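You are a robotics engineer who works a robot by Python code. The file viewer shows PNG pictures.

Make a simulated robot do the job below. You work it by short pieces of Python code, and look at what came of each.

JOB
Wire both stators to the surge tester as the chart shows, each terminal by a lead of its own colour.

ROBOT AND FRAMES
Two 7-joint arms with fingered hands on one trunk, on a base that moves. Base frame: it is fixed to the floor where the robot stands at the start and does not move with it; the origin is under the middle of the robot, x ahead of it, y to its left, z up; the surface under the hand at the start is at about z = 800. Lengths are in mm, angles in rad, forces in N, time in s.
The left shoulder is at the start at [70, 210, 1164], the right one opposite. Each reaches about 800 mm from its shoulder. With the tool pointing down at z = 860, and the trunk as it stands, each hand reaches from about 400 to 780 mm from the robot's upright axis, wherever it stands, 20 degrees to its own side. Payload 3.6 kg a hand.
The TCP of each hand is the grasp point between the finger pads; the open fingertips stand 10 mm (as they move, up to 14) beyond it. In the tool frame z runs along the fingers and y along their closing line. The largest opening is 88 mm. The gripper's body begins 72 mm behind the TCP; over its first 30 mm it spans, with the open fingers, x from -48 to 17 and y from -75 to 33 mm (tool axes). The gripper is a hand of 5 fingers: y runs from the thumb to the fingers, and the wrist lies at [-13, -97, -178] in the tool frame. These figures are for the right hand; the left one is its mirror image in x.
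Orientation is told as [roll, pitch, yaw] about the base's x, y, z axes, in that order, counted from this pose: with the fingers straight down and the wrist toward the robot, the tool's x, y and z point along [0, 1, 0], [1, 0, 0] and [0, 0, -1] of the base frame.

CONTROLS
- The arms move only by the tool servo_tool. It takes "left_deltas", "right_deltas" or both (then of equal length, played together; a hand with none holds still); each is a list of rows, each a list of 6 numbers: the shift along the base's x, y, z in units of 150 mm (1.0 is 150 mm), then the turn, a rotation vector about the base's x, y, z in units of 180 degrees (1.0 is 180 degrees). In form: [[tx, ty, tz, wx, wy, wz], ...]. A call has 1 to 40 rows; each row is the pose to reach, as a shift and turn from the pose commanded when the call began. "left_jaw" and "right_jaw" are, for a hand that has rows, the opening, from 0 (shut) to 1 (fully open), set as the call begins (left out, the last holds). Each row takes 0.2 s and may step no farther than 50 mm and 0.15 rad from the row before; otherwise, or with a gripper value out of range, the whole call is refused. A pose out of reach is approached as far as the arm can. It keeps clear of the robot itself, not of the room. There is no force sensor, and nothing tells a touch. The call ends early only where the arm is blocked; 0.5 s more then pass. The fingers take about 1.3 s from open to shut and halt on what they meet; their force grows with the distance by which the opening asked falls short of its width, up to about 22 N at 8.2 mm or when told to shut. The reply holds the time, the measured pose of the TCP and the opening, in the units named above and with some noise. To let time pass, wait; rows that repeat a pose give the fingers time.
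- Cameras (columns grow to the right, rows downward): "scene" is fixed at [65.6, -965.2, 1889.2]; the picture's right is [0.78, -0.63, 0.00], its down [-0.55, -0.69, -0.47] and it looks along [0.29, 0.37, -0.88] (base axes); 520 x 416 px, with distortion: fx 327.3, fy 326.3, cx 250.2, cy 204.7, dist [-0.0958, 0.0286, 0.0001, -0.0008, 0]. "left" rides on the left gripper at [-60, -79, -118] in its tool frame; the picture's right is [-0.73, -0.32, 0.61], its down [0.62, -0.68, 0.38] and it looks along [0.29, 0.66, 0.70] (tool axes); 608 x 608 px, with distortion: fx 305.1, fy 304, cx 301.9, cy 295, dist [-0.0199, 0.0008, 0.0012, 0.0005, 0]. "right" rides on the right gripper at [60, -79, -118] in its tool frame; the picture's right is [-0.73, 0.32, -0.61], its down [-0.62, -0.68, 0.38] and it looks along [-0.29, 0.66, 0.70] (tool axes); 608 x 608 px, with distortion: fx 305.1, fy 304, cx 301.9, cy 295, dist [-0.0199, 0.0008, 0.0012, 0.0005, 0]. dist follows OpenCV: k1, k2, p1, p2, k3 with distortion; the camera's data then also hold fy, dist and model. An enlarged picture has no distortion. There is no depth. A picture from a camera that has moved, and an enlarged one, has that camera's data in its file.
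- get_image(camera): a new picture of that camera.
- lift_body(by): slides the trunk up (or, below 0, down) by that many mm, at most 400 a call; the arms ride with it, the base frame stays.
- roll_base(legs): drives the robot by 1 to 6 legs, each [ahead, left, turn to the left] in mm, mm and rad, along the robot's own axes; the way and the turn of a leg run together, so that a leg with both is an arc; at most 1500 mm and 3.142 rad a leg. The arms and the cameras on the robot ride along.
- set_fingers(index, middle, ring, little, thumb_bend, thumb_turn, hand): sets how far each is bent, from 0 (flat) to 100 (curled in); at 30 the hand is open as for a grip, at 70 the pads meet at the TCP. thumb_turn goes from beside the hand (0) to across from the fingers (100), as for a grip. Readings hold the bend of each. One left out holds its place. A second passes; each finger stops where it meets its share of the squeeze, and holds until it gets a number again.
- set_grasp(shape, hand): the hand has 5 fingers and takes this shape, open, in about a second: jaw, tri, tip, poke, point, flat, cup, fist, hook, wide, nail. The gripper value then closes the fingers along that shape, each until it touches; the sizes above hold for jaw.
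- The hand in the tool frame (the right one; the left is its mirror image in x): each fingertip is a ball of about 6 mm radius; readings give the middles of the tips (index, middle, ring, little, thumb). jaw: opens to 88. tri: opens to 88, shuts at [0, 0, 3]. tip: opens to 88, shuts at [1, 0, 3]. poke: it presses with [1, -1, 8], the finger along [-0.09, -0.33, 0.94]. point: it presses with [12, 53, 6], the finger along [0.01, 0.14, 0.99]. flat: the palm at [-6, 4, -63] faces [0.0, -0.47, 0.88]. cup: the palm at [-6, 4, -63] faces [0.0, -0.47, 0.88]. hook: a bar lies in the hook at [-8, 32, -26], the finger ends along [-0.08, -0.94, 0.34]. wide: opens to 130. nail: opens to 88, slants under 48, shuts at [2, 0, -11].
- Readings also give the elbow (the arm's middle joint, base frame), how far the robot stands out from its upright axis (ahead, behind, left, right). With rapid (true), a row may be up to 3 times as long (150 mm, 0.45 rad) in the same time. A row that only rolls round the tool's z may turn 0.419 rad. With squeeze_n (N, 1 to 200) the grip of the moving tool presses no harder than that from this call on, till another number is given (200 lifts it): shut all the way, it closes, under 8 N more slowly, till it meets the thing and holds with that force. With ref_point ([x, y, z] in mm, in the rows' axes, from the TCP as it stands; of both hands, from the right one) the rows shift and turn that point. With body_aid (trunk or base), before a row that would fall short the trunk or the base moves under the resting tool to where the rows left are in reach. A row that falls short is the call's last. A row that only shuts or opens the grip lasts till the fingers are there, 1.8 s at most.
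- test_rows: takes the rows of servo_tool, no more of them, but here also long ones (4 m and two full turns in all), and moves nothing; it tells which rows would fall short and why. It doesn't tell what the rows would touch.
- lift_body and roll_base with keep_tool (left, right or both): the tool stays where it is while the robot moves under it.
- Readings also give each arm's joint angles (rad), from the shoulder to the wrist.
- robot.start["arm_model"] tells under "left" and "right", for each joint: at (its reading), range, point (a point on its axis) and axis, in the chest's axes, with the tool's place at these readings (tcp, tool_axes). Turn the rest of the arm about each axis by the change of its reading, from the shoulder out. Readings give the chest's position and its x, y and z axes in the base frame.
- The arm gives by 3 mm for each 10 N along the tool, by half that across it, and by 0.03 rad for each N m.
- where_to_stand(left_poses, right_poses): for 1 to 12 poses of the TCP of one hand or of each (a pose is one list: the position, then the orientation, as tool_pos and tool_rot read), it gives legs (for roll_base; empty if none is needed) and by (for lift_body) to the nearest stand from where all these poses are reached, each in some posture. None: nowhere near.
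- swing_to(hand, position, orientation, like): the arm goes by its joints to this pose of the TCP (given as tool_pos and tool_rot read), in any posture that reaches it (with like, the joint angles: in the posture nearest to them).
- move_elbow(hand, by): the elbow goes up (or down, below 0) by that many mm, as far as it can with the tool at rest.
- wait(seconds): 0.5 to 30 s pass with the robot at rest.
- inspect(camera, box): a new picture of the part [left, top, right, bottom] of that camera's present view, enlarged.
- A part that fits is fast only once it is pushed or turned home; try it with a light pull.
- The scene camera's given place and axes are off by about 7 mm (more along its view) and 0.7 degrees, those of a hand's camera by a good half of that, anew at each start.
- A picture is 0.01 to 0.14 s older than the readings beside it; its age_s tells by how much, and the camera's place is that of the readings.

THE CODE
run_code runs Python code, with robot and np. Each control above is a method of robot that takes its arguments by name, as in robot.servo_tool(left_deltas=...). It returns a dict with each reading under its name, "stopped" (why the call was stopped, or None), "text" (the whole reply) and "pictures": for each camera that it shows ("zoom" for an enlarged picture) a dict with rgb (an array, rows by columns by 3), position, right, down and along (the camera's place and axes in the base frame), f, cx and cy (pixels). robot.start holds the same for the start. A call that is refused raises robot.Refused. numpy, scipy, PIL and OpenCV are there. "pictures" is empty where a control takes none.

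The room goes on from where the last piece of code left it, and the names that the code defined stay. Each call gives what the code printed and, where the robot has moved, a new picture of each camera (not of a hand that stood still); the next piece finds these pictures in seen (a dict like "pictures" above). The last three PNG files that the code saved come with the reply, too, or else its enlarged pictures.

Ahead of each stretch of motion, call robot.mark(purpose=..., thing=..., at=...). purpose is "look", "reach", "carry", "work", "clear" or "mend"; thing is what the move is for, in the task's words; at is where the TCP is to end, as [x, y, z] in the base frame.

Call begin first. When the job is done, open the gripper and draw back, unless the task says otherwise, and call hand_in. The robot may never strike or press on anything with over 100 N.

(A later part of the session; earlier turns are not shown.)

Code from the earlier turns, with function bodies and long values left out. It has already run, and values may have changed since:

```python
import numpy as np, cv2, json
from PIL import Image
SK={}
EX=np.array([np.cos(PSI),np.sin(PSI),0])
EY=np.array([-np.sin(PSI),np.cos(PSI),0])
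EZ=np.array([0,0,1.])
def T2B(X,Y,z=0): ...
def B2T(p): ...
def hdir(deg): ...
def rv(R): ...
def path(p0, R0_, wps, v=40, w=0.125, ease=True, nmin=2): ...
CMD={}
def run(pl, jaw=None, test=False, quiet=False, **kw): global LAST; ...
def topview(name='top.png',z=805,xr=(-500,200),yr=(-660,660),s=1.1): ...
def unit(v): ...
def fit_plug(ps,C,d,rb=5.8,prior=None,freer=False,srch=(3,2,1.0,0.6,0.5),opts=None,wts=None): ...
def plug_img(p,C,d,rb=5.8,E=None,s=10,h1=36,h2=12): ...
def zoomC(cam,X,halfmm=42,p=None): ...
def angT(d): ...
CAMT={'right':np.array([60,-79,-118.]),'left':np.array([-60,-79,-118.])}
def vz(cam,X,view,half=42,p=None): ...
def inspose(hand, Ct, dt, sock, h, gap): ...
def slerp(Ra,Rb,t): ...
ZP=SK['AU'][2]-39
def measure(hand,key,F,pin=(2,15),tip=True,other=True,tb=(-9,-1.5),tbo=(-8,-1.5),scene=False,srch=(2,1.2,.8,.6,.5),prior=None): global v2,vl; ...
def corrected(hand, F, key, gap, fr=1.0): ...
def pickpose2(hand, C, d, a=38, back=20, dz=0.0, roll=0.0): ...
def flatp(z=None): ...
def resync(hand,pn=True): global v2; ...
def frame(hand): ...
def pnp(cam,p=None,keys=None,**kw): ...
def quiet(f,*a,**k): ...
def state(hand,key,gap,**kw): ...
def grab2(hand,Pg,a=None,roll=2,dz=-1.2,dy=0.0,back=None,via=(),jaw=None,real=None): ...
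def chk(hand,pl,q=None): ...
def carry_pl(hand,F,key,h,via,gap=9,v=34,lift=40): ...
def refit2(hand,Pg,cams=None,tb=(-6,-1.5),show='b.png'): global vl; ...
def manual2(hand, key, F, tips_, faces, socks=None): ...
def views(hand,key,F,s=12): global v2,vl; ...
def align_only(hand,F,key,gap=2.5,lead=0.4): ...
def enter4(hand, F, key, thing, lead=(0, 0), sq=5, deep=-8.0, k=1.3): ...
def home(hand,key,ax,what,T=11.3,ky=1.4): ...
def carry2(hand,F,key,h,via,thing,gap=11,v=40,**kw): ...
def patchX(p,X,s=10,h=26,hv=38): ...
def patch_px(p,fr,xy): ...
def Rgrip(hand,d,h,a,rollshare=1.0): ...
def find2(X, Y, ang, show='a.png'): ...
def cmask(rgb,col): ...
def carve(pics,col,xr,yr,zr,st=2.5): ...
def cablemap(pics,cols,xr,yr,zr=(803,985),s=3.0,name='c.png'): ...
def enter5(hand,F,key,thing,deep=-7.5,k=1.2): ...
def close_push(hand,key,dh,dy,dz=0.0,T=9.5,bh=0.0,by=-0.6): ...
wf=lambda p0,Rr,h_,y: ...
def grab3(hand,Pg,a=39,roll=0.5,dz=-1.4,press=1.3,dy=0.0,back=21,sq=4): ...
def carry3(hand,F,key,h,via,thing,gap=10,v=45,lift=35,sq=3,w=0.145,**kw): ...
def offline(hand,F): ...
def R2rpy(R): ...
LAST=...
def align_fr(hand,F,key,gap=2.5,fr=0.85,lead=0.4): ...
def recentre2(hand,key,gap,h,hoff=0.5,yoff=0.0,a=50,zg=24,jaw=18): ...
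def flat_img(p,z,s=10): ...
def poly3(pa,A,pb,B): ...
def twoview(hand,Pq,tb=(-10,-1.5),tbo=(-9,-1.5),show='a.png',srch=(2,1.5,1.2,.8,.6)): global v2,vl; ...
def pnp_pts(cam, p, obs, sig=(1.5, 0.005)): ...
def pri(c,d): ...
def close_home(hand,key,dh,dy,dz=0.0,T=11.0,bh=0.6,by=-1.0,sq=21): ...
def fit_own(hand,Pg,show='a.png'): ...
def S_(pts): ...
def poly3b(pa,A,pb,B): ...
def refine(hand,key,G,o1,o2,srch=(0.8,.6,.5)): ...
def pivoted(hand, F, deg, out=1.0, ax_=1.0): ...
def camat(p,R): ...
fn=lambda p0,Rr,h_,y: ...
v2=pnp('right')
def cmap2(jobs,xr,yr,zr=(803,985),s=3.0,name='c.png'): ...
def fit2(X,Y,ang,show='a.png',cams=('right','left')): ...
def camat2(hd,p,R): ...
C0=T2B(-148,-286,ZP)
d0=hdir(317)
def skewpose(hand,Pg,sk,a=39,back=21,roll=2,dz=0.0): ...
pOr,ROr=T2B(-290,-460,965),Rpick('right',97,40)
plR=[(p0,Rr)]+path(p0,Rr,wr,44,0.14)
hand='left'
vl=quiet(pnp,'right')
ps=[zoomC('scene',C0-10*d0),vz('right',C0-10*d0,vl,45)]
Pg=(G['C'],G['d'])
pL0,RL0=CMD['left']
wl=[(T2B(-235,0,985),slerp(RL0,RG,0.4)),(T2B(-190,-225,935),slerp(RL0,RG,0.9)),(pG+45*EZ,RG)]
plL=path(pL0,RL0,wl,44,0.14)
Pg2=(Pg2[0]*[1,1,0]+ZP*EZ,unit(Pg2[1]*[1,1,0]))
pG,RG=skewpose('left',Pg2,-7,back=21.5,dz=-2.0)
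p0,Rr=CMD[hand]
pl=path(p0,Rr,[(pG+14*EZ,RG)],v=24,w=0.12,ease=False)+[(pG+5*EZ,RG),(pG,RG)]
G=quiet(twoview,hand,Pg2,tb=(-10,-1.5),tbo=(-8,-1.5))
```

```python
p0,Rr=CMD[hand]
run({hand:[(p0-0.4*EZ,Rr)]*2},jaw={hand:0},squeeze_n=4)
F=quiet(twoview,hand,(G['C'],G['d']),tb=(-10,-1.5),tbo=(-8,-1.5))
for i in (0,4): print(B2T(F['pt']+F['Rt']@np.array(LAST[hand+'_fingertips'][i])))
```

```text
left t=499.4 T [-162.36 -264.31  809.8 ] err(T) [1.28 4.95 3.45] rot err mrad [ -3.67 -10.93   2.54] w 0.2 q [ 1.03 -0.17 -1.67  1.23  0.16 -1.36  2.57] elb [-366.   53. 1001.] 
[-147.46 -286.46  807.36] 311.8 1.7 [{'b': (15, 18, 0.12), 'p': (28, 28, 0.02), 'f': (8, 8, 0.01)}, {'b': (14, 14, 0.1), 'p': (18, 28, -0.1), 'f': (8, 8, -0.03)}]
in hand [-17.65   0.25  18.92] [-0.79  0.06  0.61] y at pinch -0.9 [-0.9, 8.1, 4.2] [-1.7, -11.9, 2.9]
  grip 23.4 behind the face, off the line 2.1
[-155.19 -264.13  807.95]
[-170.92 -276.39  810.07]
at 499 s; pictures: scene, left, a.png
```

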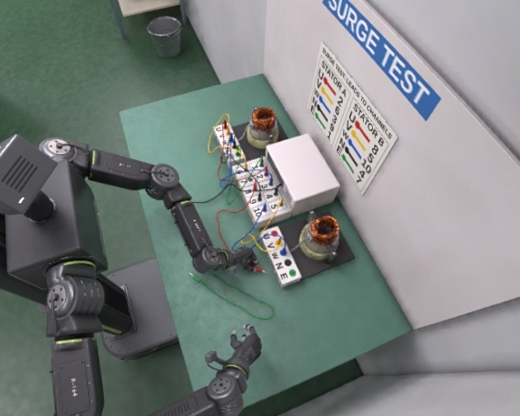

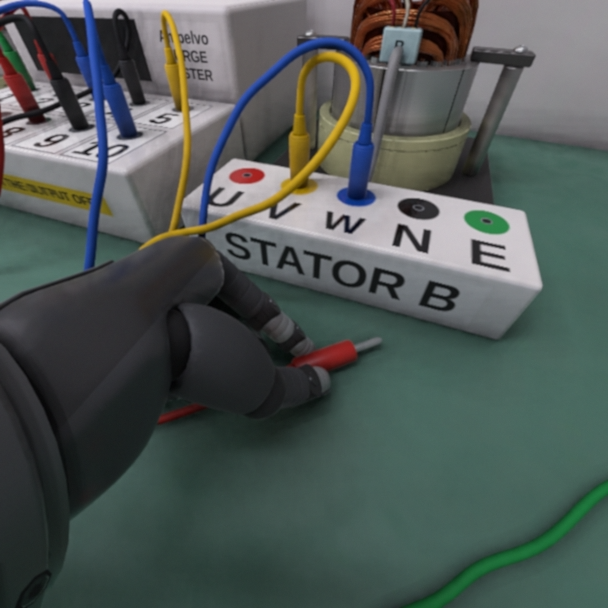

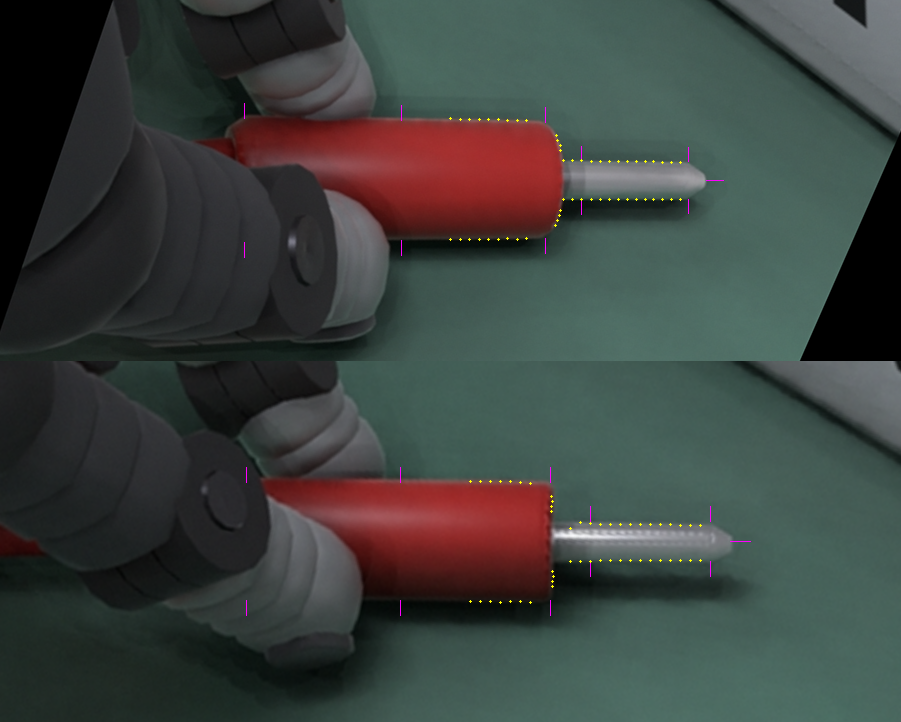

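```python
key='BU'; Fp=pivoted(hand,F,-3,out=0.7,ax_=0.7)
p0,Rr=CMD[hand]; pH,RH=inspose(hand,Fp['Ct'],Fp['dt'],SK[key],0,10); print(B2T(pH),np.degrees(np.linalg.norm(rv(RH@Rr.T))))
wps=[(p0+38*EZ-3*EX,slerp(Rr,RH,0.1)),(T2B(-160,-240,915),slerp(Rr,RH,0.38)),(T2B(-125,-192,938),slerp(Rr,RH,0.66)),(pH+2*EX+28*EZ,slerp(Rr,RH,0.92)),(pH,RH)]
pl=path(p0,Rr,wps,44,0.148); print(len(pl),chk(hand,pl))
for p,R in pl: print(B2T(p).round(),'tip',B2T(p+R@(F['Ct']+18*F['dt'])).round(),'cam',B2T(p+R@CAMT[hand]).round(),'little',B2T(p+R@np.array([36,28,-31])).round())
print(run({hand:pl},test=True))
```

```text
[ -67.24 -187.02  899.99] 147.2266130238323
19 (array([0.04, 0.06, 0.1 , 0.1 , 0.12, 0.13, 0.15, 0.17, 0.19, 0.22, 0.27, 0.34, 0.44, 0.55, 0.62, 0.61, 0.61, 0.61, 0.6 ]), array([ 1.21,  0.2 , -1.55,  1.4 ,  0.4 , -0.57, -0.21]))
[-165. -270.  818.] tip [-138. -304.  814.] cam [-245. -297.  947.] little [-170. -215.  821.]
[-167. -269.  840.] tip [-143. -306.  833.] cam [-256. -302.  961.] little [-167. -215.  848.]
[-167. -268.  858.] tip [-146. -305.  849.] cam [-265. -303.  971.] little [-162. -214.  872.]
[-166. -263.  875.] tip [-149. -301.  863.] cam [-273. -300.  980.] little [-158. -212.  895.]
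[-165. -256.  891.] tip [-150. -295.  876.] cam [-280. -293.  986.] little [-153. -209.  916.]
[-163. -249.  904.] tip [-151. -287.  886.] cam [-286. -283.  990.] little [-148. -205.  934.]
[-160. -241.  914.] tip [-151. -278.  892.] cam [-291. -271.  990.] little [-143. -202.  949.]
[-157. -232.  921.] tip [-150. -268.  896.] cam [-294. -257.  988.] little [-138. -199.  961.]
[-152. -221.  927.] tip [-147. -254.  900.] cam [-293. -239.  985.] little [-132. -193.  971.]
[-144. -209.  933.] tip [-141. -240.  902.] cam [-290. -219.  982.] little [-125. -188.  980.]
[-136. -199.  937.] tip [-133. -226.  903.] cam [-284. -199.  977.] little [-117. -184.  986.]
[-126. -192.  938.] tip [-124. -217.  902.] cam [-276. -182.  972.] little [-109. -185.  990.]
[-112. -189.  938.] tip [-111. -210.  899.] cam [-262. -168.  965.] little [ -97. -189.  991.]
[ -95. -188.  936.] tip [ -93. -205.  896.] cam [-244. -155.  959.] little [ -83. -194.  990.]
[ -78. -187.  934.] tip [ -76. -200.  892.] cam [-225. -143.  953.] little [ -70. -199.  987.]
[ -67. -187.  931.] tip [ -64. -196.  888.] cam [-210. -131.  948.] little [ -63. -205.  982.]
[ -65. -187.  923.] tip [ -61. -192.  880.] cam [-203. -119.  940.] little [ -66. -210.  973.]
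[ -66. -187.  908.] tip [ -60. -189.  864.] cam [-199. -111.  924.] little [ -70. -214.  956.]
[ -67. -187.  900.] tip [ -61. -188.  857.] cam [-199. -108.  917.] little [ -73. -215.  947.]
19 rows: every row is in reach
True
at 499 s; pictures: scene
```

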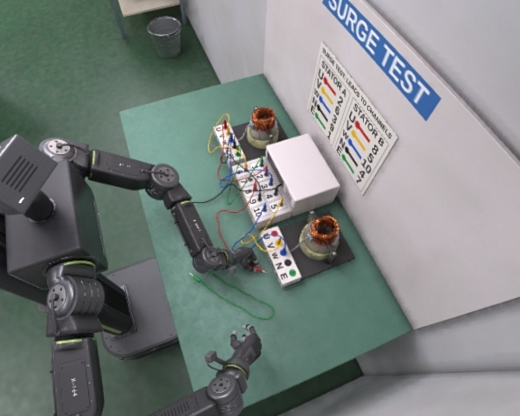

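```python
wps=[(p0+38*EZ-3*EX,slerp(Rr,RH,0.1)),(T2B(-162,-232,918),slerp(Rr,RH,0.38)),(T2B(-128,-170,948),slerp(Rr,RH,0.67)),(pH+2*EX+10*EY+40*EZ,slerp(Rr,RH,0.91)),(pH,RH)]
pl=path(p0,Rr,wps,44,0.148); print(len(pl),chk(hand,pl)[0])
print([B2T(p+R@(F['Ct']+18*F['dt'])).round().tolist() for p,R in pl[7:]])
if run({hand:pl},test=True):
    robot.mark(purpose='carry',thing='red plug from channel 8 to stator B terminal U',at=pH.round().tolist())
    run({hand:pl}); print(LAST[hand+'_fingertips'][0],LAST[hand+'_fingertips'][4])
    F1=quiet(measure,hand,key,Fp,srch=(3.5,2.5,1.8,1.2,.8,.6,.5),tb=(-7,-1.5),tbo=(-6,-1.5)); offline(hand,F1)
```

```text
19 [0.04 0.06 0.1  0.1  0.12 0.13 0.15 0.17 0.18 0.2  0.24 0.31 0.42 0.54 0.65 0.65 0.63 0.61 0.6 ]
[[-153.0, -258.0, 901.0], [-150.0, -241.0, 906.0], [-145.0, -224.0, 910.0], [-138.0, -207.0, 912.0], [-129.0, -195.0, 912.0], [-116.0, -189.0, 909.0], [-97.0, -185.0, 906.0], [-77.0, -184.0, 903.0], [-64.0, -184.0, 899.0], [-60.0, -185.0, 888.0], [-60.0, -187.0, 867.0], [-61.0, -188.0, 857.0]]
19 rows: every row is in reach
left t=504.1 T [ -66.21 -182.23  899.7 ] err(T) [ 1.03  4.79 -0.29] rot err mrad [ 0.85  5.87 -2.23] w 0.2 q [ 1.62  0.12 -2.13  1.43  0.12 -0.45  0.67] elb [-312.  146. 1154.] 
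[-0.9, 2.4, 4.0] [1.4, -5.1, 3.2]
in hand [-14.15  -0.18  21.76] a -9.1 skew -25.9 [{'b': (0, 3, 0.35), 'p': (9, 21, 0.11), 'f': (6, 8, -0.05), 't': (3, 3, 0.01)}, {'b': (4, 5, -0.03)}]
TIP-SOCKET X -6.29 Y 12.54 z 17.56 | lean X -35.4 Y 25.1 deg | face gap 29.29
  grip 9.7 behind the face, off the line 20.7
at 505 s; pictures: scene, left, a.png
```

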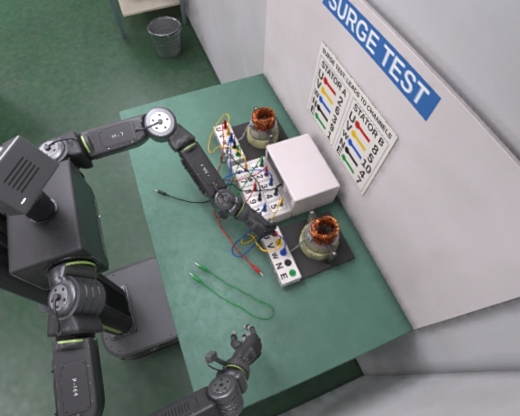

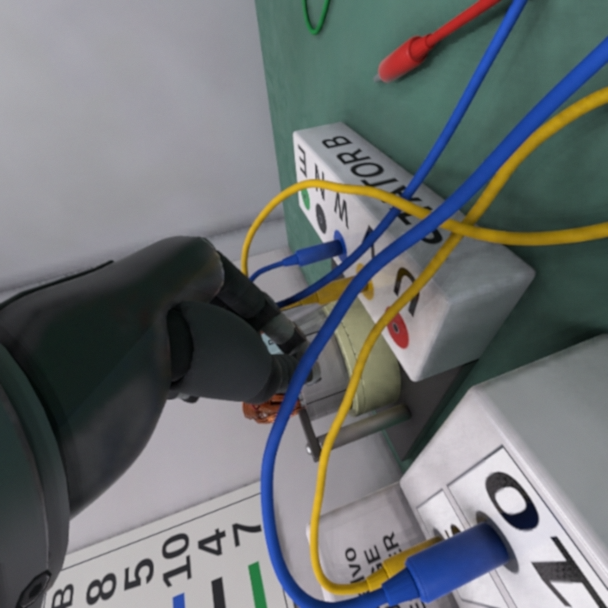

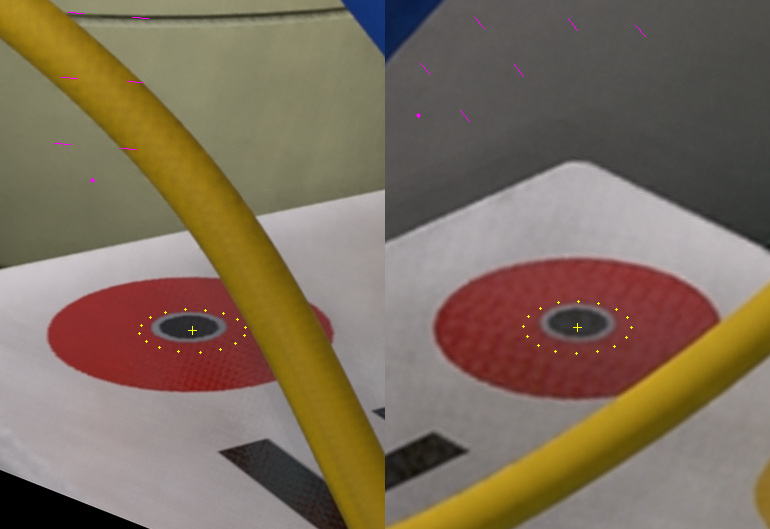

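```python
topview(z=ZP,xr=(-300,-60),yr=(-380,-120),s=3.0)
Image.fromarray(vz('right',T2B(-165,-270,ZP),vl,70)['rgb']).save('a.png')
```

```text
at 505 s; pictures: top.png, a.png
```

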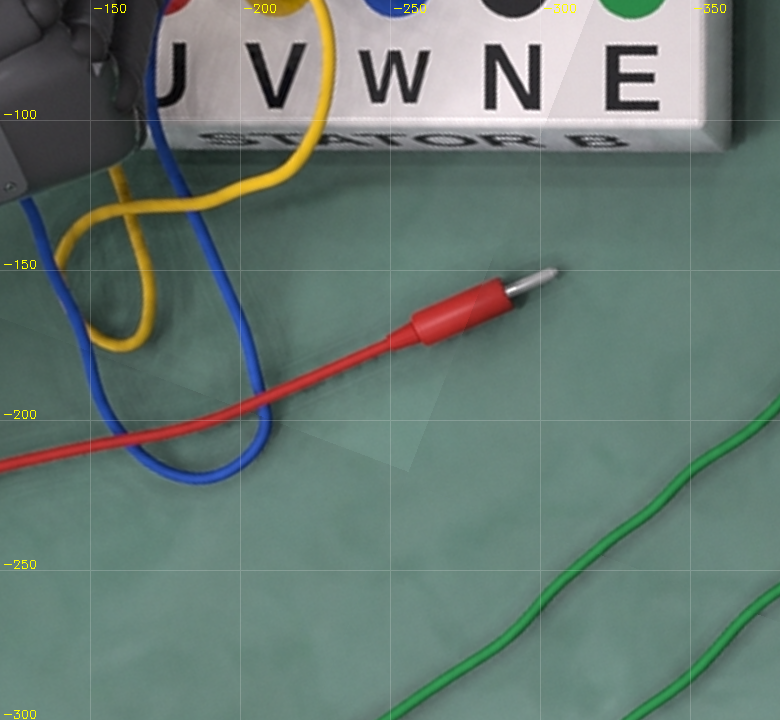

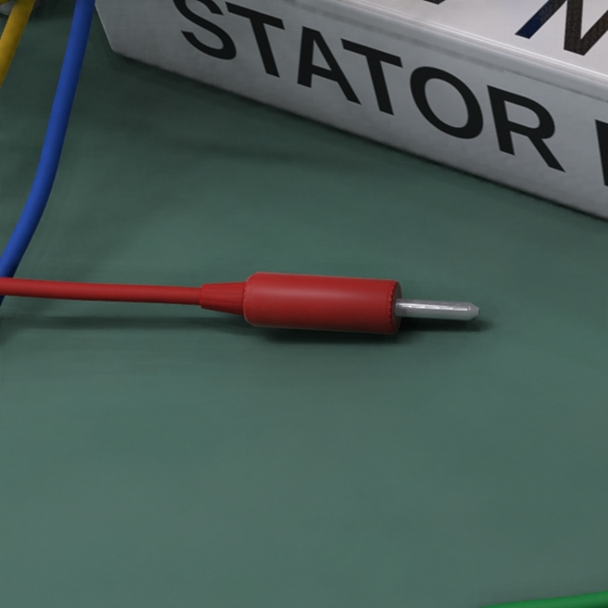

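```python
C0=T2B(-158,-288,ZP); d0=hdir(294); ps=[zoomC('scene',C0-10*d0),vz('right',C0-10*d0,vl,45),vz('left',C0-10*d0,v2,45)]
G=fit_plug(ps[:2],C0,d0,rb=5.9,srch=(2,1.5,1.0,.8,.6)); print(B2T(G['C']),round(angT(G['d']),1),np.degrees(G['d'][2]),G['info']); Pg=(G['C'],G['d'])
Image.fromarray(np.vstack([plug_img(q,G['C'],G['d'],5.9,E,h1=45,h2=12) for q,E in zip(ps,G['E'])])).save('a.png')
pG,RG=pickpose2(hand,*Pg,a=38,back=21,roll=-0.5); p0,Rr=CMD[hand]; h_,y=frame(hand)
wl=[(p0-14*h_+30*EZ,slerp(Rr,RG,0.1)),(T2B(-135,-205,945),slerp(Rr,RG,0.45)),(T2B(-165,-258,900),slerp(Rr,RG,0.85)),(pG+45*EZ,RG)]
pl=path(p0,Rr,wl,44,0.145); print(len(pl),chk(hand,pl+[(pG,RG)])); print(run({hand:pl+[(pG+20*EZ,RG),(pG-2*EZ,RG)]},test=True))
for p,R in pl[::2]: print(B2T(p).round(),'cam',B2T(p+R@CAMT[hand]).round(),'little',B2T(p+R@np.array([36,28,-31])).round())
```

```text
[-157.32 -288.8   807.08] 294.8 -4.562450115454838 [{'b': (56, 56, -0.04), 'p': (14, 28, -0.24), 'f': (2, 8, -0.27), 't': (3, 3, 0.17)}, {'b': (56, 56, 0.07), 'p': (25, 28, -0.05), 'f': (8, 8, 0.05), 't': (3, 3, 0.02)}]
18 (array([0.6 , 0.63, 0.62, 0.57, 0.49, 0.42, 0.36, 0.31, 0.28, 0.26, 0.24, 0.22, 0.21, 0.2 , 0.18, 0.17, 0.16, 0.16, 0.18]), array([ 1.07, -0.12, -1.66,  1.27,  0.24, -1.23,  2.31]))
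20 rows: every row is in reach
True
[ -71. -187.  911.] cam [-206. -113.  929.] little [ -74. -213.  960.]
[ -89. -189.  934.] cam [-232. -138.  956.] little [ -82. -206.  986.]
[-108. -196.  941.] cam [-256. -167.  973.] little [ -93. -200.  994.]
[-127. -202.  945.] cam [-274. -193.  990.] little [-106. -194.  995.]
[-143. -210.  943.] cam [-284. -218. 1005.] little [-119. -189.  988.]
[-154. -227.  933.] cam [-284. -247. 1013.] little [-131. -194.  970.]
[-162. -247.  916.] cam [-277. -273. 1015.] little [-142. -204.  943.]
[-166. -260.  894.] cam [-263. -287. 1010.] little [-151. -210.  911.]
[-167. -267.  862.] cam [-248. -289.  991.] little [-160. -213.  870.]
at 505 s; pictures: scene, a.png
```

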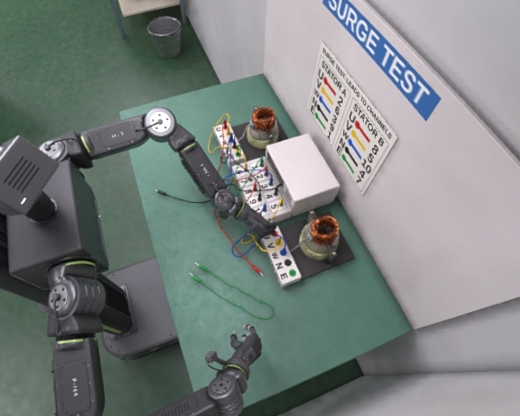

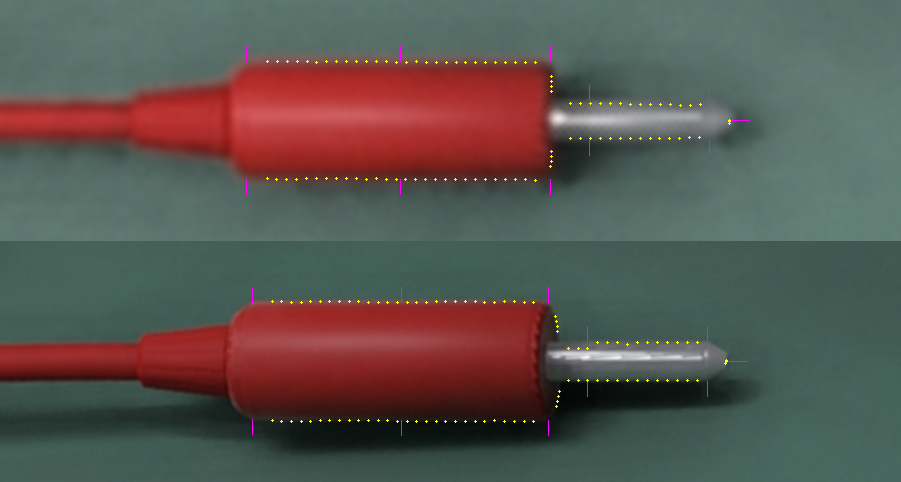

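```python
robot.mark(purpose='mend',thing='slipped red plug on the bench',at=pG.round().tolist())
run({hand:pl},jaw={hand:19/88},squeeze_n=8)
quiet(resync,hand); vl=quiet(pnp,'right')
ps=[vz(hand,Pg[0]-4*Pg[1],v2,40),vz('right',Pg[0]-10*Pg[1],vl,40)]
G=fit_plug(ps,*Pg,rb=5.9,opts=[dict(tb=(-4,-1.5),tip=False),{}],srch=(2,1.5,1.0,.7,.5))
print(B2T(G['C']),angT(G['d']),np.degrees(np.arcsin(G['d'][2])),G['info']); Pg2=(G['C'],G['d'])
Image.fromarray(np.vstack([plug_img(q,G['C'],G['d'],5.9,E,h1=45,h2=18) for q,E in zip(ps,G['E'])])).save('a.png')
```

```text
left t=508.7 T [-163.7  -264.74  856.5 ] err(T) [2.85 3.41 0.74] rot err mrad [ 1.9  -3.09  5.07] w 17.4 q [ 1.08 -0.08 -1.54  1.41  0.24 -1.35  2.22] elb [-352.   81. 1015.] 


[-157.44 -288.93  807.14] 294.890123236397 -5.093051843771237 [{'b': (6, 6, 0.12), 'p': (28, 28, 0.04), 'f': (8, 8, -0.01)}, {'b': (56, 56, 0.08), 'p': (28, 28, -0.04), 'f': (7, 8, 0.1), 't': (3, 3, 0.17)}]
at 509 s; pictures: scene, left, a.png
```

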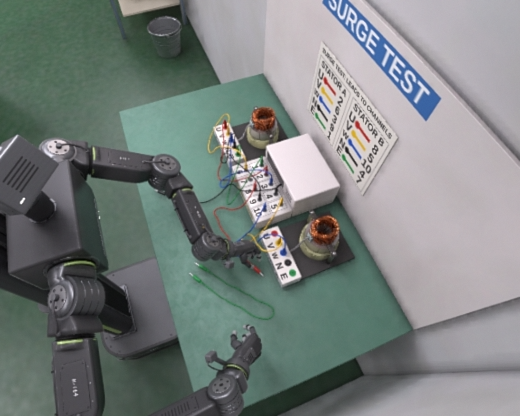

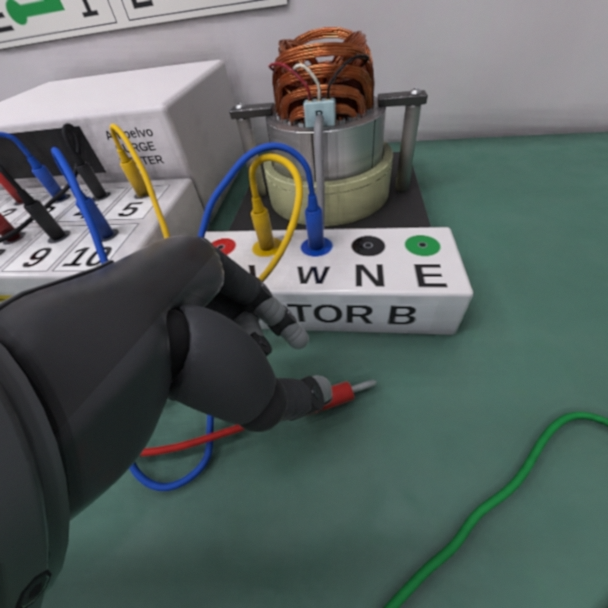

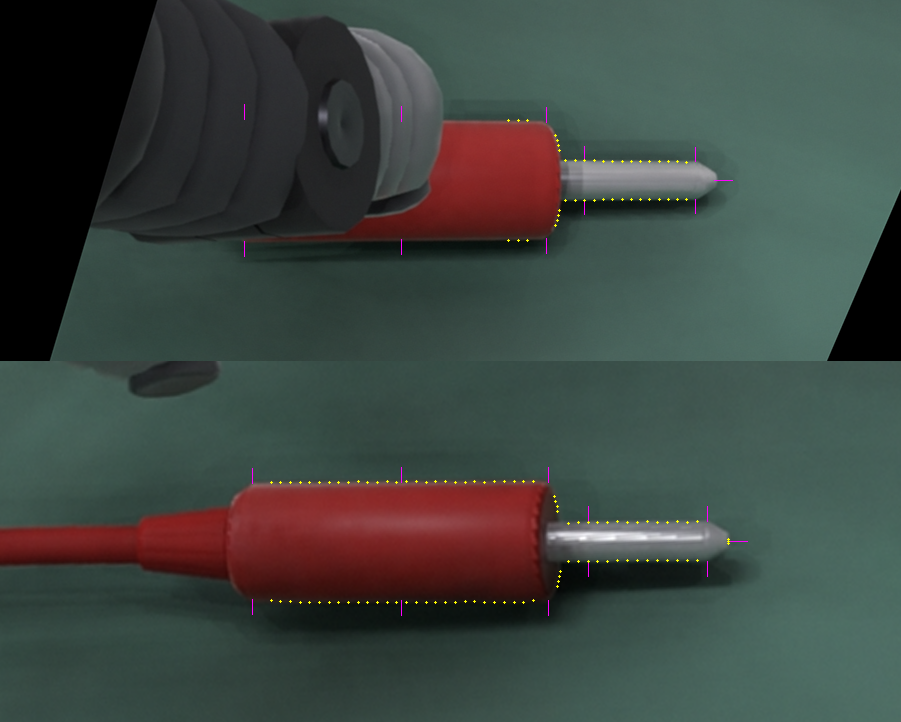

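```python
pG,RG=pickpose2(hand,*Pg2,a=39,back=21,roll=-1.0,dz=-3.2); p0,Rr=CMD[hand]
pl=path(p0,Rr,[(pG+14*EZ,RG)],v=24,w=0.12,ease=False)+[(pG+5*EZ,RG),(pG,RG)]
run({hand:pl})
G=quiet(twoview,hand,Pg2,tb=(-10,-1.5),tbo=(-8,-1.5))
for i in (0,4): print(B2T(G['pt']+G['Rt']@np.array(LAST[hand+'_fingertips'][i])))
```

```text
left t=509.9 T [-165.4  -264.66  809.6 ] err(T) [1.32 3.64 1.8 ] rot err mrad [-11.07  -1.97   0.91] w 18.2 q [ 1.01 -0.09 -1.6   1.31  0.15 -1.24  2.28] elb [-367.   80.  998.] 
[-157.77 -288.94  807.62] 293.7 -1.7 [{'b': (18, 18, 0.13), 'p': (28, 28, 0.02), 'f': (8, 8, -0.0)}, {'b': (14, 14, 0.09), 'p': (26, 28, -0.06), 'f': (8, 8, 0.05)}]
in hand [-18.07  -0.76  16.07] [-0.81 -0.02  0.59] y at pinch -0.4 [0.3, 15.9, 3.0] [-1.5, -15.2, 3.3]
  grip 22.1 behind the face, off the line 0.1
[-152.07 -261.5   808.32]
[-179.64 -276.01  808.55]
at 510 s; pictures: scene, left, a.png
```

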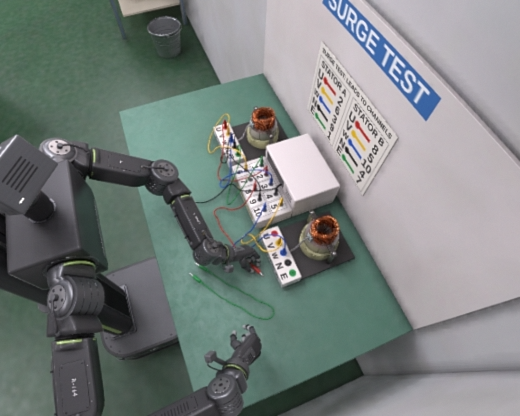

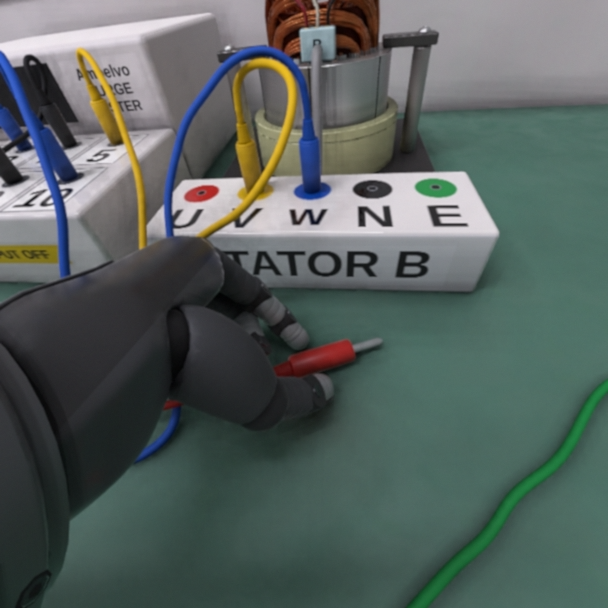

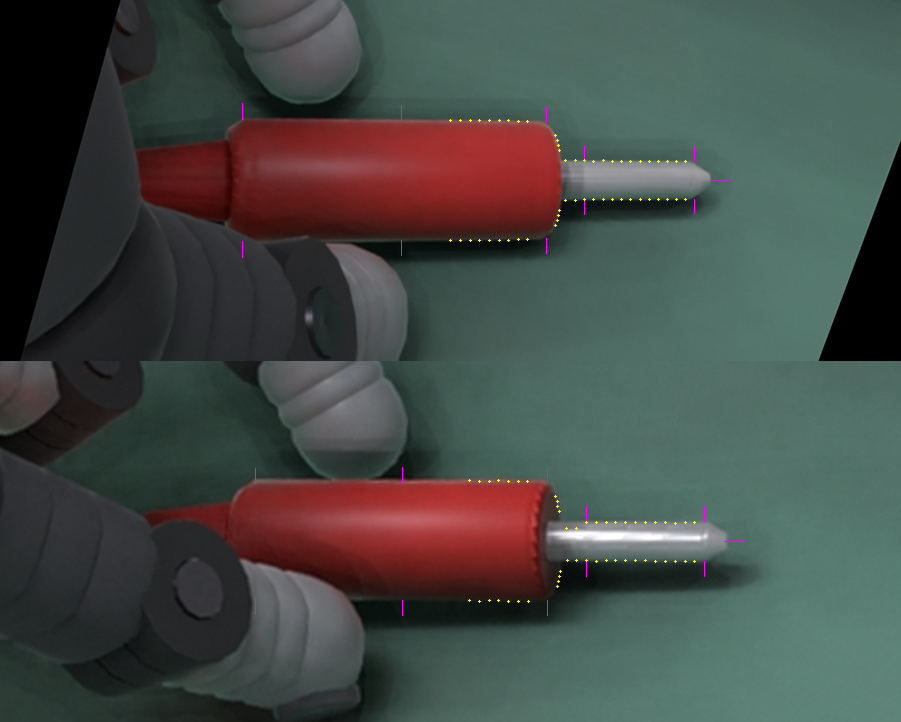

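```python
p0,Rr=CMD[hand]
run({hand:[(p0-0.6*EZ,Rr)]*2},jaw={hand:0},squeeze_n=4)
F=quiet(twoview,hand,(G['C'],G['d']),tb=(-10,-1.5),tbo=(-8,-1.5))
for i in (0,4): print(B2T(F['pt']+F['Rt']@np.array(LAST[hand+'_fingertips'][i])))
Fp=pivoted(hand,F,-3,out=0.7,ax_=0.7)
p0,Rr=CMD[hand]; pH,RH=inspose(hand,Fp['Ct'],Fp['dt'],SK[key],0,10); print(B2T(pH),np.degrees(np.linalg.norm(rv(RH@Rr.T))))
wps=[(p0+38*EZ-3*EX,slerp(Rr,RH,0.08)),(T2B(-162,-232,918),slerp(Rr,RH,0.36)),(T2B(-128,-170,948),slerp(Rr,RH,0.66)),(pH+2*EX+8*EY+40*EZ,slerp(Rr,RH,0.91)),(pH,RH)]
pl=path(p0,Rr,wps,44,0.148); print(len(pl),chk(hand,pl)[0])
print([B2T(p+R@(F['Ct']+18*F['dt'])).round().tolist() for p,R in pl]); print(run({hand:pl},test=True))
```

```text
left t=511.3 T [-166.68 -265.59  809.3 ] err(T) [0.04 2.71 2.1 ] rot err mrad [-11.82  -4.08   0.88] w 5.1 q [ 1.01 -0.09 -1.61  1.31  0.15 -1.24  2.29] elb [-365.   78.  999.] 
[-156.74 -288.62  807.31] 295.9 0.5 [{'b': (18, 18, 0.14), 'p': (28, 28, 0.02), 'f': (8, 8, -0.01)}, {'b': (14, 14, 0.09), 'p': (25, 28, -0.08), 'f': (8, 8, 0.07)}]
in hand [-18.36   0.    15.9 ] [-0.83  0.02  0.56] y at pinch -0.4 [-0.9, 9.3, 4.3] [-2.9, -10.6, 3.0]
  grip 22.2 behind the face, off the line 0.6
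[-157.06 -265.69  807.17]
[-174.79 -274.85  808.99]
[ -65.84 -187.27  898.61] 135.7729402116787
18 [0.15 0.14 0.15 0.16 0.17 0.18 0.2  0.22 0.25 0.3  0.36 0.44 0.54 0.64 0.64 0.63 0.61 0.61]
[[-152.0, -307.0, 819.0], [-156.0, -307.0, 842.0], [-159.0, -304.0, 859.0], [-161.0, -296.0, 873.0], [-161.0, -285.0, 885.0], [-161.0, -273.0, 894.0], [-159.0, -261.0, 899.0], [-157.0, -244.0, 905.0], [-152.0, -226.0, 909.0], [-145.0, -209.0, 912.0], [-135.0, -195.0, 913.0], [-122.0, -188.0, 910.0], [-102.0, -185.0, 908.0], [-81.0, -184.0, 904.0], [-66.0, -184.0, 899.0], [-61.0, -186.0, 889.0], [-60.0, -187.0, 867.0], [-61.0, -188.0, 857.0]]
18 rows: every row is in reach
True
at 511 s; pictures: scene, left, a.png
```

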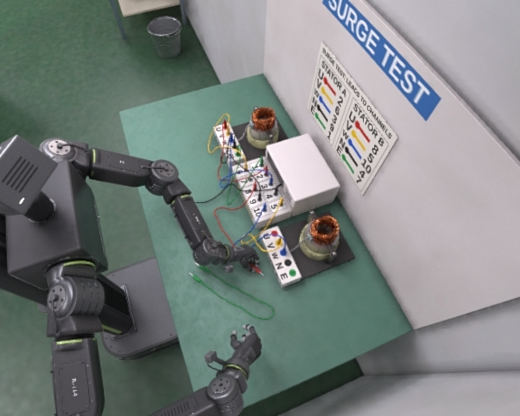

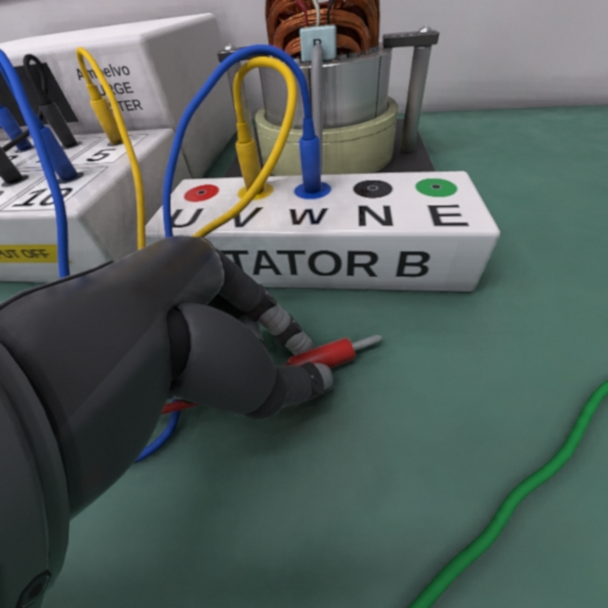

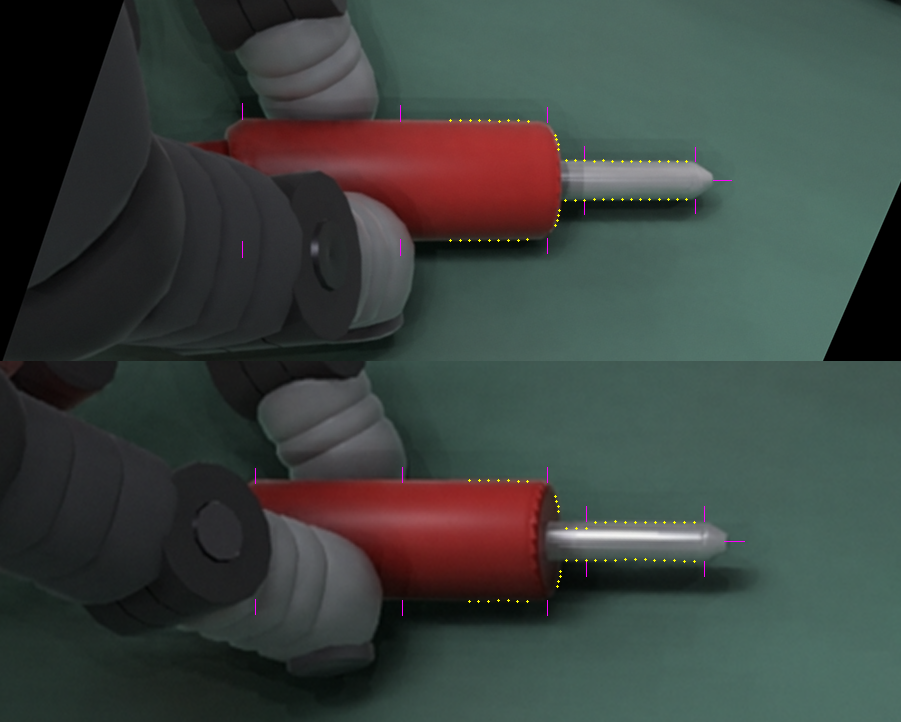

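```python
robot.mark(purpose='carry',thing='red plug from channel 8 to stator B terminal U',at=pH.round().tolist())
run({hand:pl}); print(LAST[hand+'_fingertips'][0],LAST[hand+'_fingertips'][4])
F1=quiet(measure,hand,key,Fp,srch=(3.5,2.5,1.8,1.2,.8,.6,.5),tb=(-7,-1.5),tbo=(-6,-1.5)); offline(hand,F1)
```

```text
left t=515.5 T [ -62.83 -185.24  898.8 ] err(T) [3.01 2.03 0.19] rot err mrad [-0.13 12.55 -4.25] w 5.1 q [ 1.58  0.13 -2.1   1.42  0.03 -0.49  0.67] elb [-315.  147. 1144.] 
[-1.1, 10.0, 4.5] [-1.9, -9.5, 2.9]
in hand [-17.76   0.86  15.94] a 33.4 skew 1.8 [{'b': (12, 12, -0.06), 'p': (18, 28, 0.0), 'f': (8, 8, 0.0), 't': (3, 3, 0.22)}, {'b': (6, 7, -0.04), 'p': (24, 27, -0.09), 'f': (8, 8, -0.17), 't': (3, 3, 0.08)}]
TIP-SOCKET X 2.89 Y 0.15 z 10.55 | lean X 2.0 Y -1.9 deg | face gap 28.53
  grip 21.7 behind the face, off the line 1.2
at 516 s; pictures: scene, left, a.png
```

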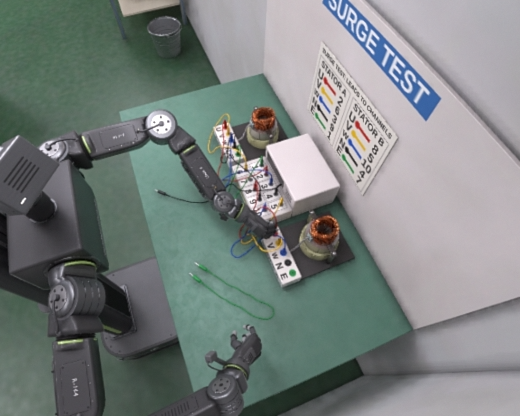

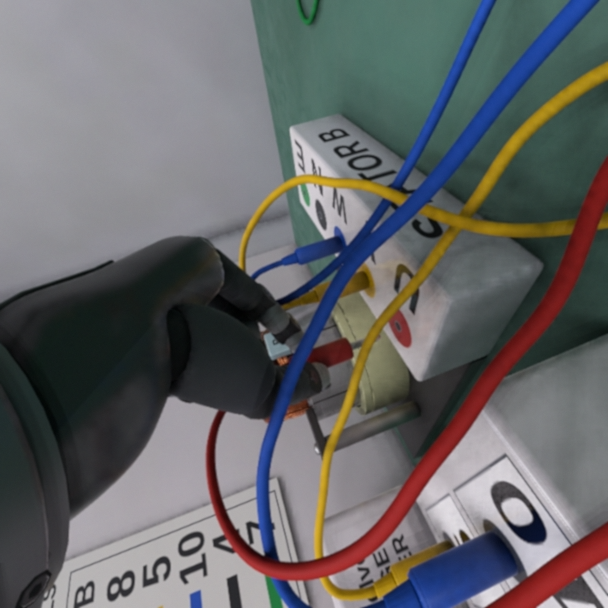

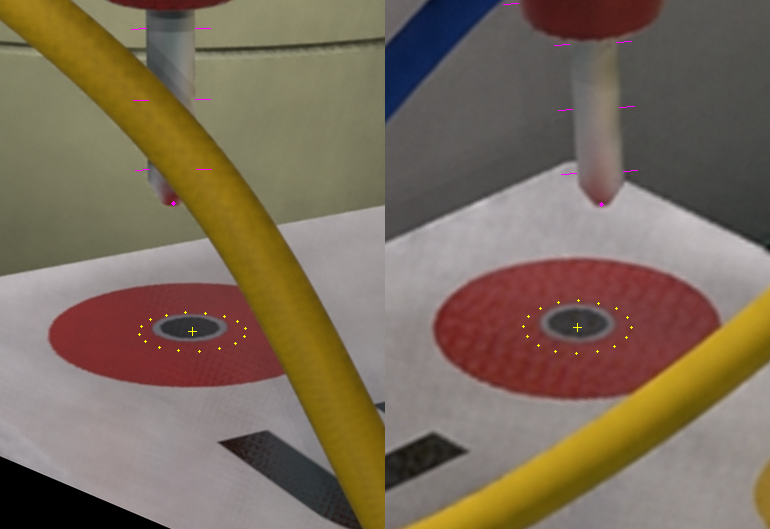

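```python
robot.mark(purpose='work',thing='red plug into stator B terminal U',at=corrected(hand,F1,key,-18)[0].round().tolist())
align_fr(hand,F1,key,gap=3.2,fr=0.7)
G=views(hand,key,F1)
```

```text
left t=516.4 T [ -64.72 -185.22  889.9 ] err(T) [ 3.38  3.16 -1.5 ] rot err mrad [ 0.68 10.68 -3.73] w 5.1 q [ 1.57  0.12 -2.1   1.41  0.1  -0.47  0.61] elb [-312.  146. 1144.] 
left744 ['BU', 'BN', 'BE'] mean off [ 2.26 -3.56  0.  ]
  pnp shift T [-0.6  -0.46 -0.99] rot [-0.53  1.52  0.39] res 0.03
left745 ['BU', 'BN', 'BE'] mean off [-0.01  0.06  0.  ]
  pnp shift T [-0.03  0.04 -0.03] rot [-0.33  0.05  0.05] res 0.0
right746 ['BU', 'BV', 'BW', 'BN', 'BE'] mean off [1.38 0.18 0.  ]
  pnp shift T [ 0.2   0.4  -0.45] rot [-1.01  0.78  0.52] res 0.05
at 516 s; pictures: scene, left, a.png
```

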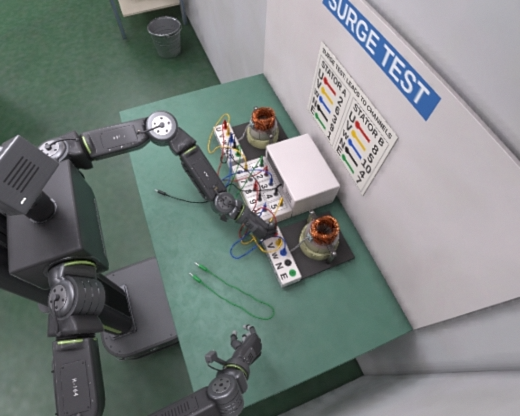

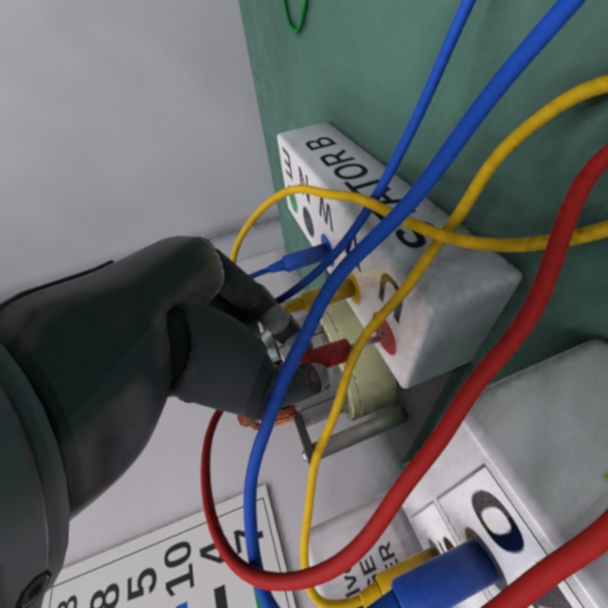

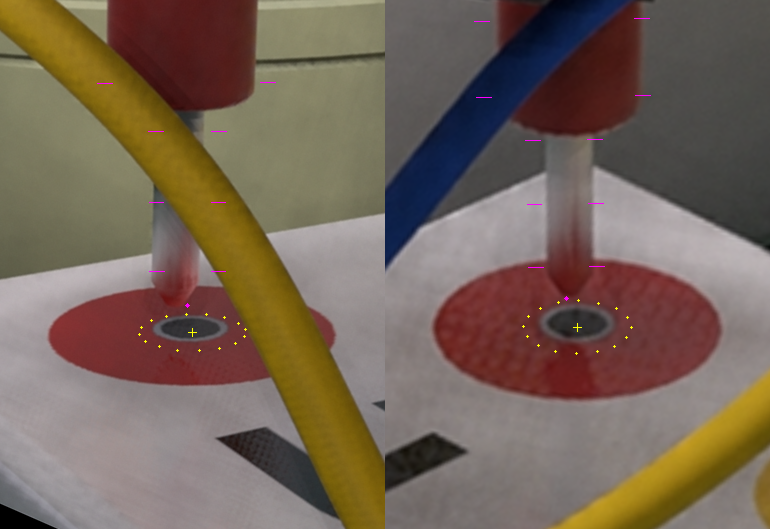

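```python
G=manual2(hand,key,G,[(174,309),(570,301)],[(180.5,90),(569,100)],socks=[(190,330),(577,325)])
quiet(enter5,hand,G,key,'red plug into stator B terminal U',deep=-8.0,k=1.25)
m,ax,gap=state(hand,key,12)
```

```text
res [0.16 0.16] [0.05 0.05] len 19.0 in hand [-17.67   0.84  16.7 ] a 34.1 skew 0.3
TIP-SOCKET X 0.40 Y 1.23 z 2.33 | lean X 1.3 Y 0.9 deg
left t=517.6 T [ -65.53 -186.32  881.5 ] err(T) [2.1  2.9  0.33] rot err mrad [ 2.96  6.26 -3.57] w 5.1 q [ 1.54  0.12 -2.09  1.38  0.09 -0.46  0.61] elb [-316.  146. 1135.] 
left747 ['BU', 'BN', 'BE'] mean off [ 4.  -1.9  0. ]
  pnp shift T [-1.5  -2.33 -0.91] rot [-0.83  1.46 -1.18] res 0.05
left748 ['BU', 'BN', 'BE'] mean off [-0. -0.  0.]
  pnp shift T [-0.16 -0.08  0.07] rot [ 0.3  -0.01  0.66] res 0.04
pinch rel socket h -2.5 y -0.4 z 33.2 gap [4.5  4.75 4.9  5.5  4.3  3.05] [-1.1, 10.0, 4.5] [-1.2, -10.0, 2.9]
left749 ['BU', 'BN', 'BE'] mean off [ 4.   -1.91  0.  ]
  pnp shift T [-1.46 -2.34 -0.92] rot [-0.84  1.46 -1.25] res 0.04
left750 ['BU', 'BN', 'BE'] mean off [0.   0.01 0.  ]
  pnp shift T [-0.18 -0.07  0.08] rot [ 0.31 -0.02  0.66] res 0.04
right751 ['BU', 'BV', 'BW', 'BN', 'BE'] mean off [1.46 0.11 0.  ]
  pnp shift T [ 0.26  0.46 -0.52] rot [-0.99  0.83  0.7 ] res 0.04
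gap 12.6, top leans h -0.7 y 0.6 deg [{'b': (18, 21, 0.02), 'p': (10, 15, 0.02), 'f': (5, 8, 0.0)}, {'b': (6, 20, -0.09), 'p': (13, 14, -0.01), 'f': (7, 8, 0.02)}]
axis at the pinch h -0.3 y 0.3
right752 ['BU', 'BV', 'BW', 'BN', 'BE'] mean off [1.46 0.11 0.  ]
  pnp shift T [ 0.25  0.46 -0.51] rot [-0.99  0.83  0.71] res 0.04
at 518 s; pictures: scene, left, a.png
```

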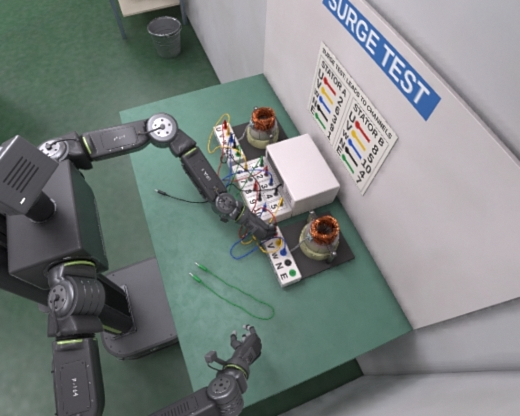

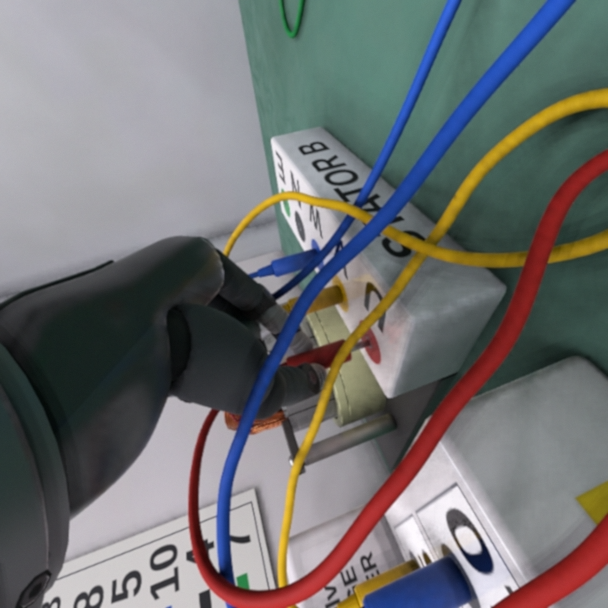

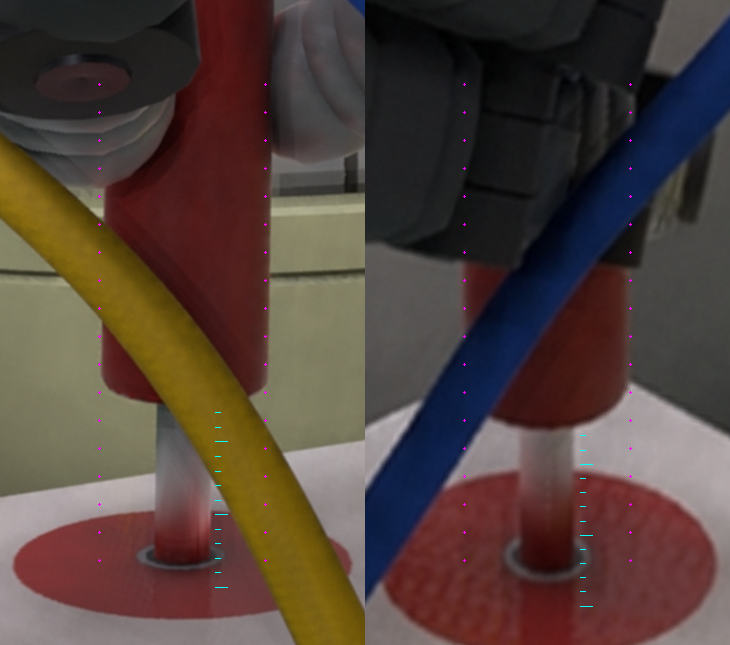

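```python
quiet(recentre2,hand,key,12.3,1,hoff=-0.2,yoff=-0.3,a=46,zg=25,jaw=17)
m,ax,gap=quiet(state,hand,key,12.3)
```

```text
left t=519.7 T [ -62.2  -186.19  883.5 ] err(T) [ 2.64  3.19 -2.15] rot err mrad [-4.84 13.29 -4.64] w 16.8 q [ 1.69  0.03 -2.24  1.29  0.51 -0.24  0.57] elb [-313.  125. 1173.] 
pinch rel socket h -0.3 y -0.4 z 35.6 gap [7.5  7.75 3.5  6.85 7.75 7.5 ] [-0.7, 15.2, 3.3] [0.7, -15.0, 1.3]
gap 12.5, top leans h -0.6 y -0.5 deg [{'b': (23, 26, 0.01), 'p': (8, 16, 0.06), 'f': (6, 7, 0.06)}, {'b': (15, 23, -0.1), 'p': (10, 14, 0.02), 'f': (4, 4, -0.05)}]
axis at the pinch h -0.4 y -0.5
at 520 s; pictures: scene, left, a.png
```

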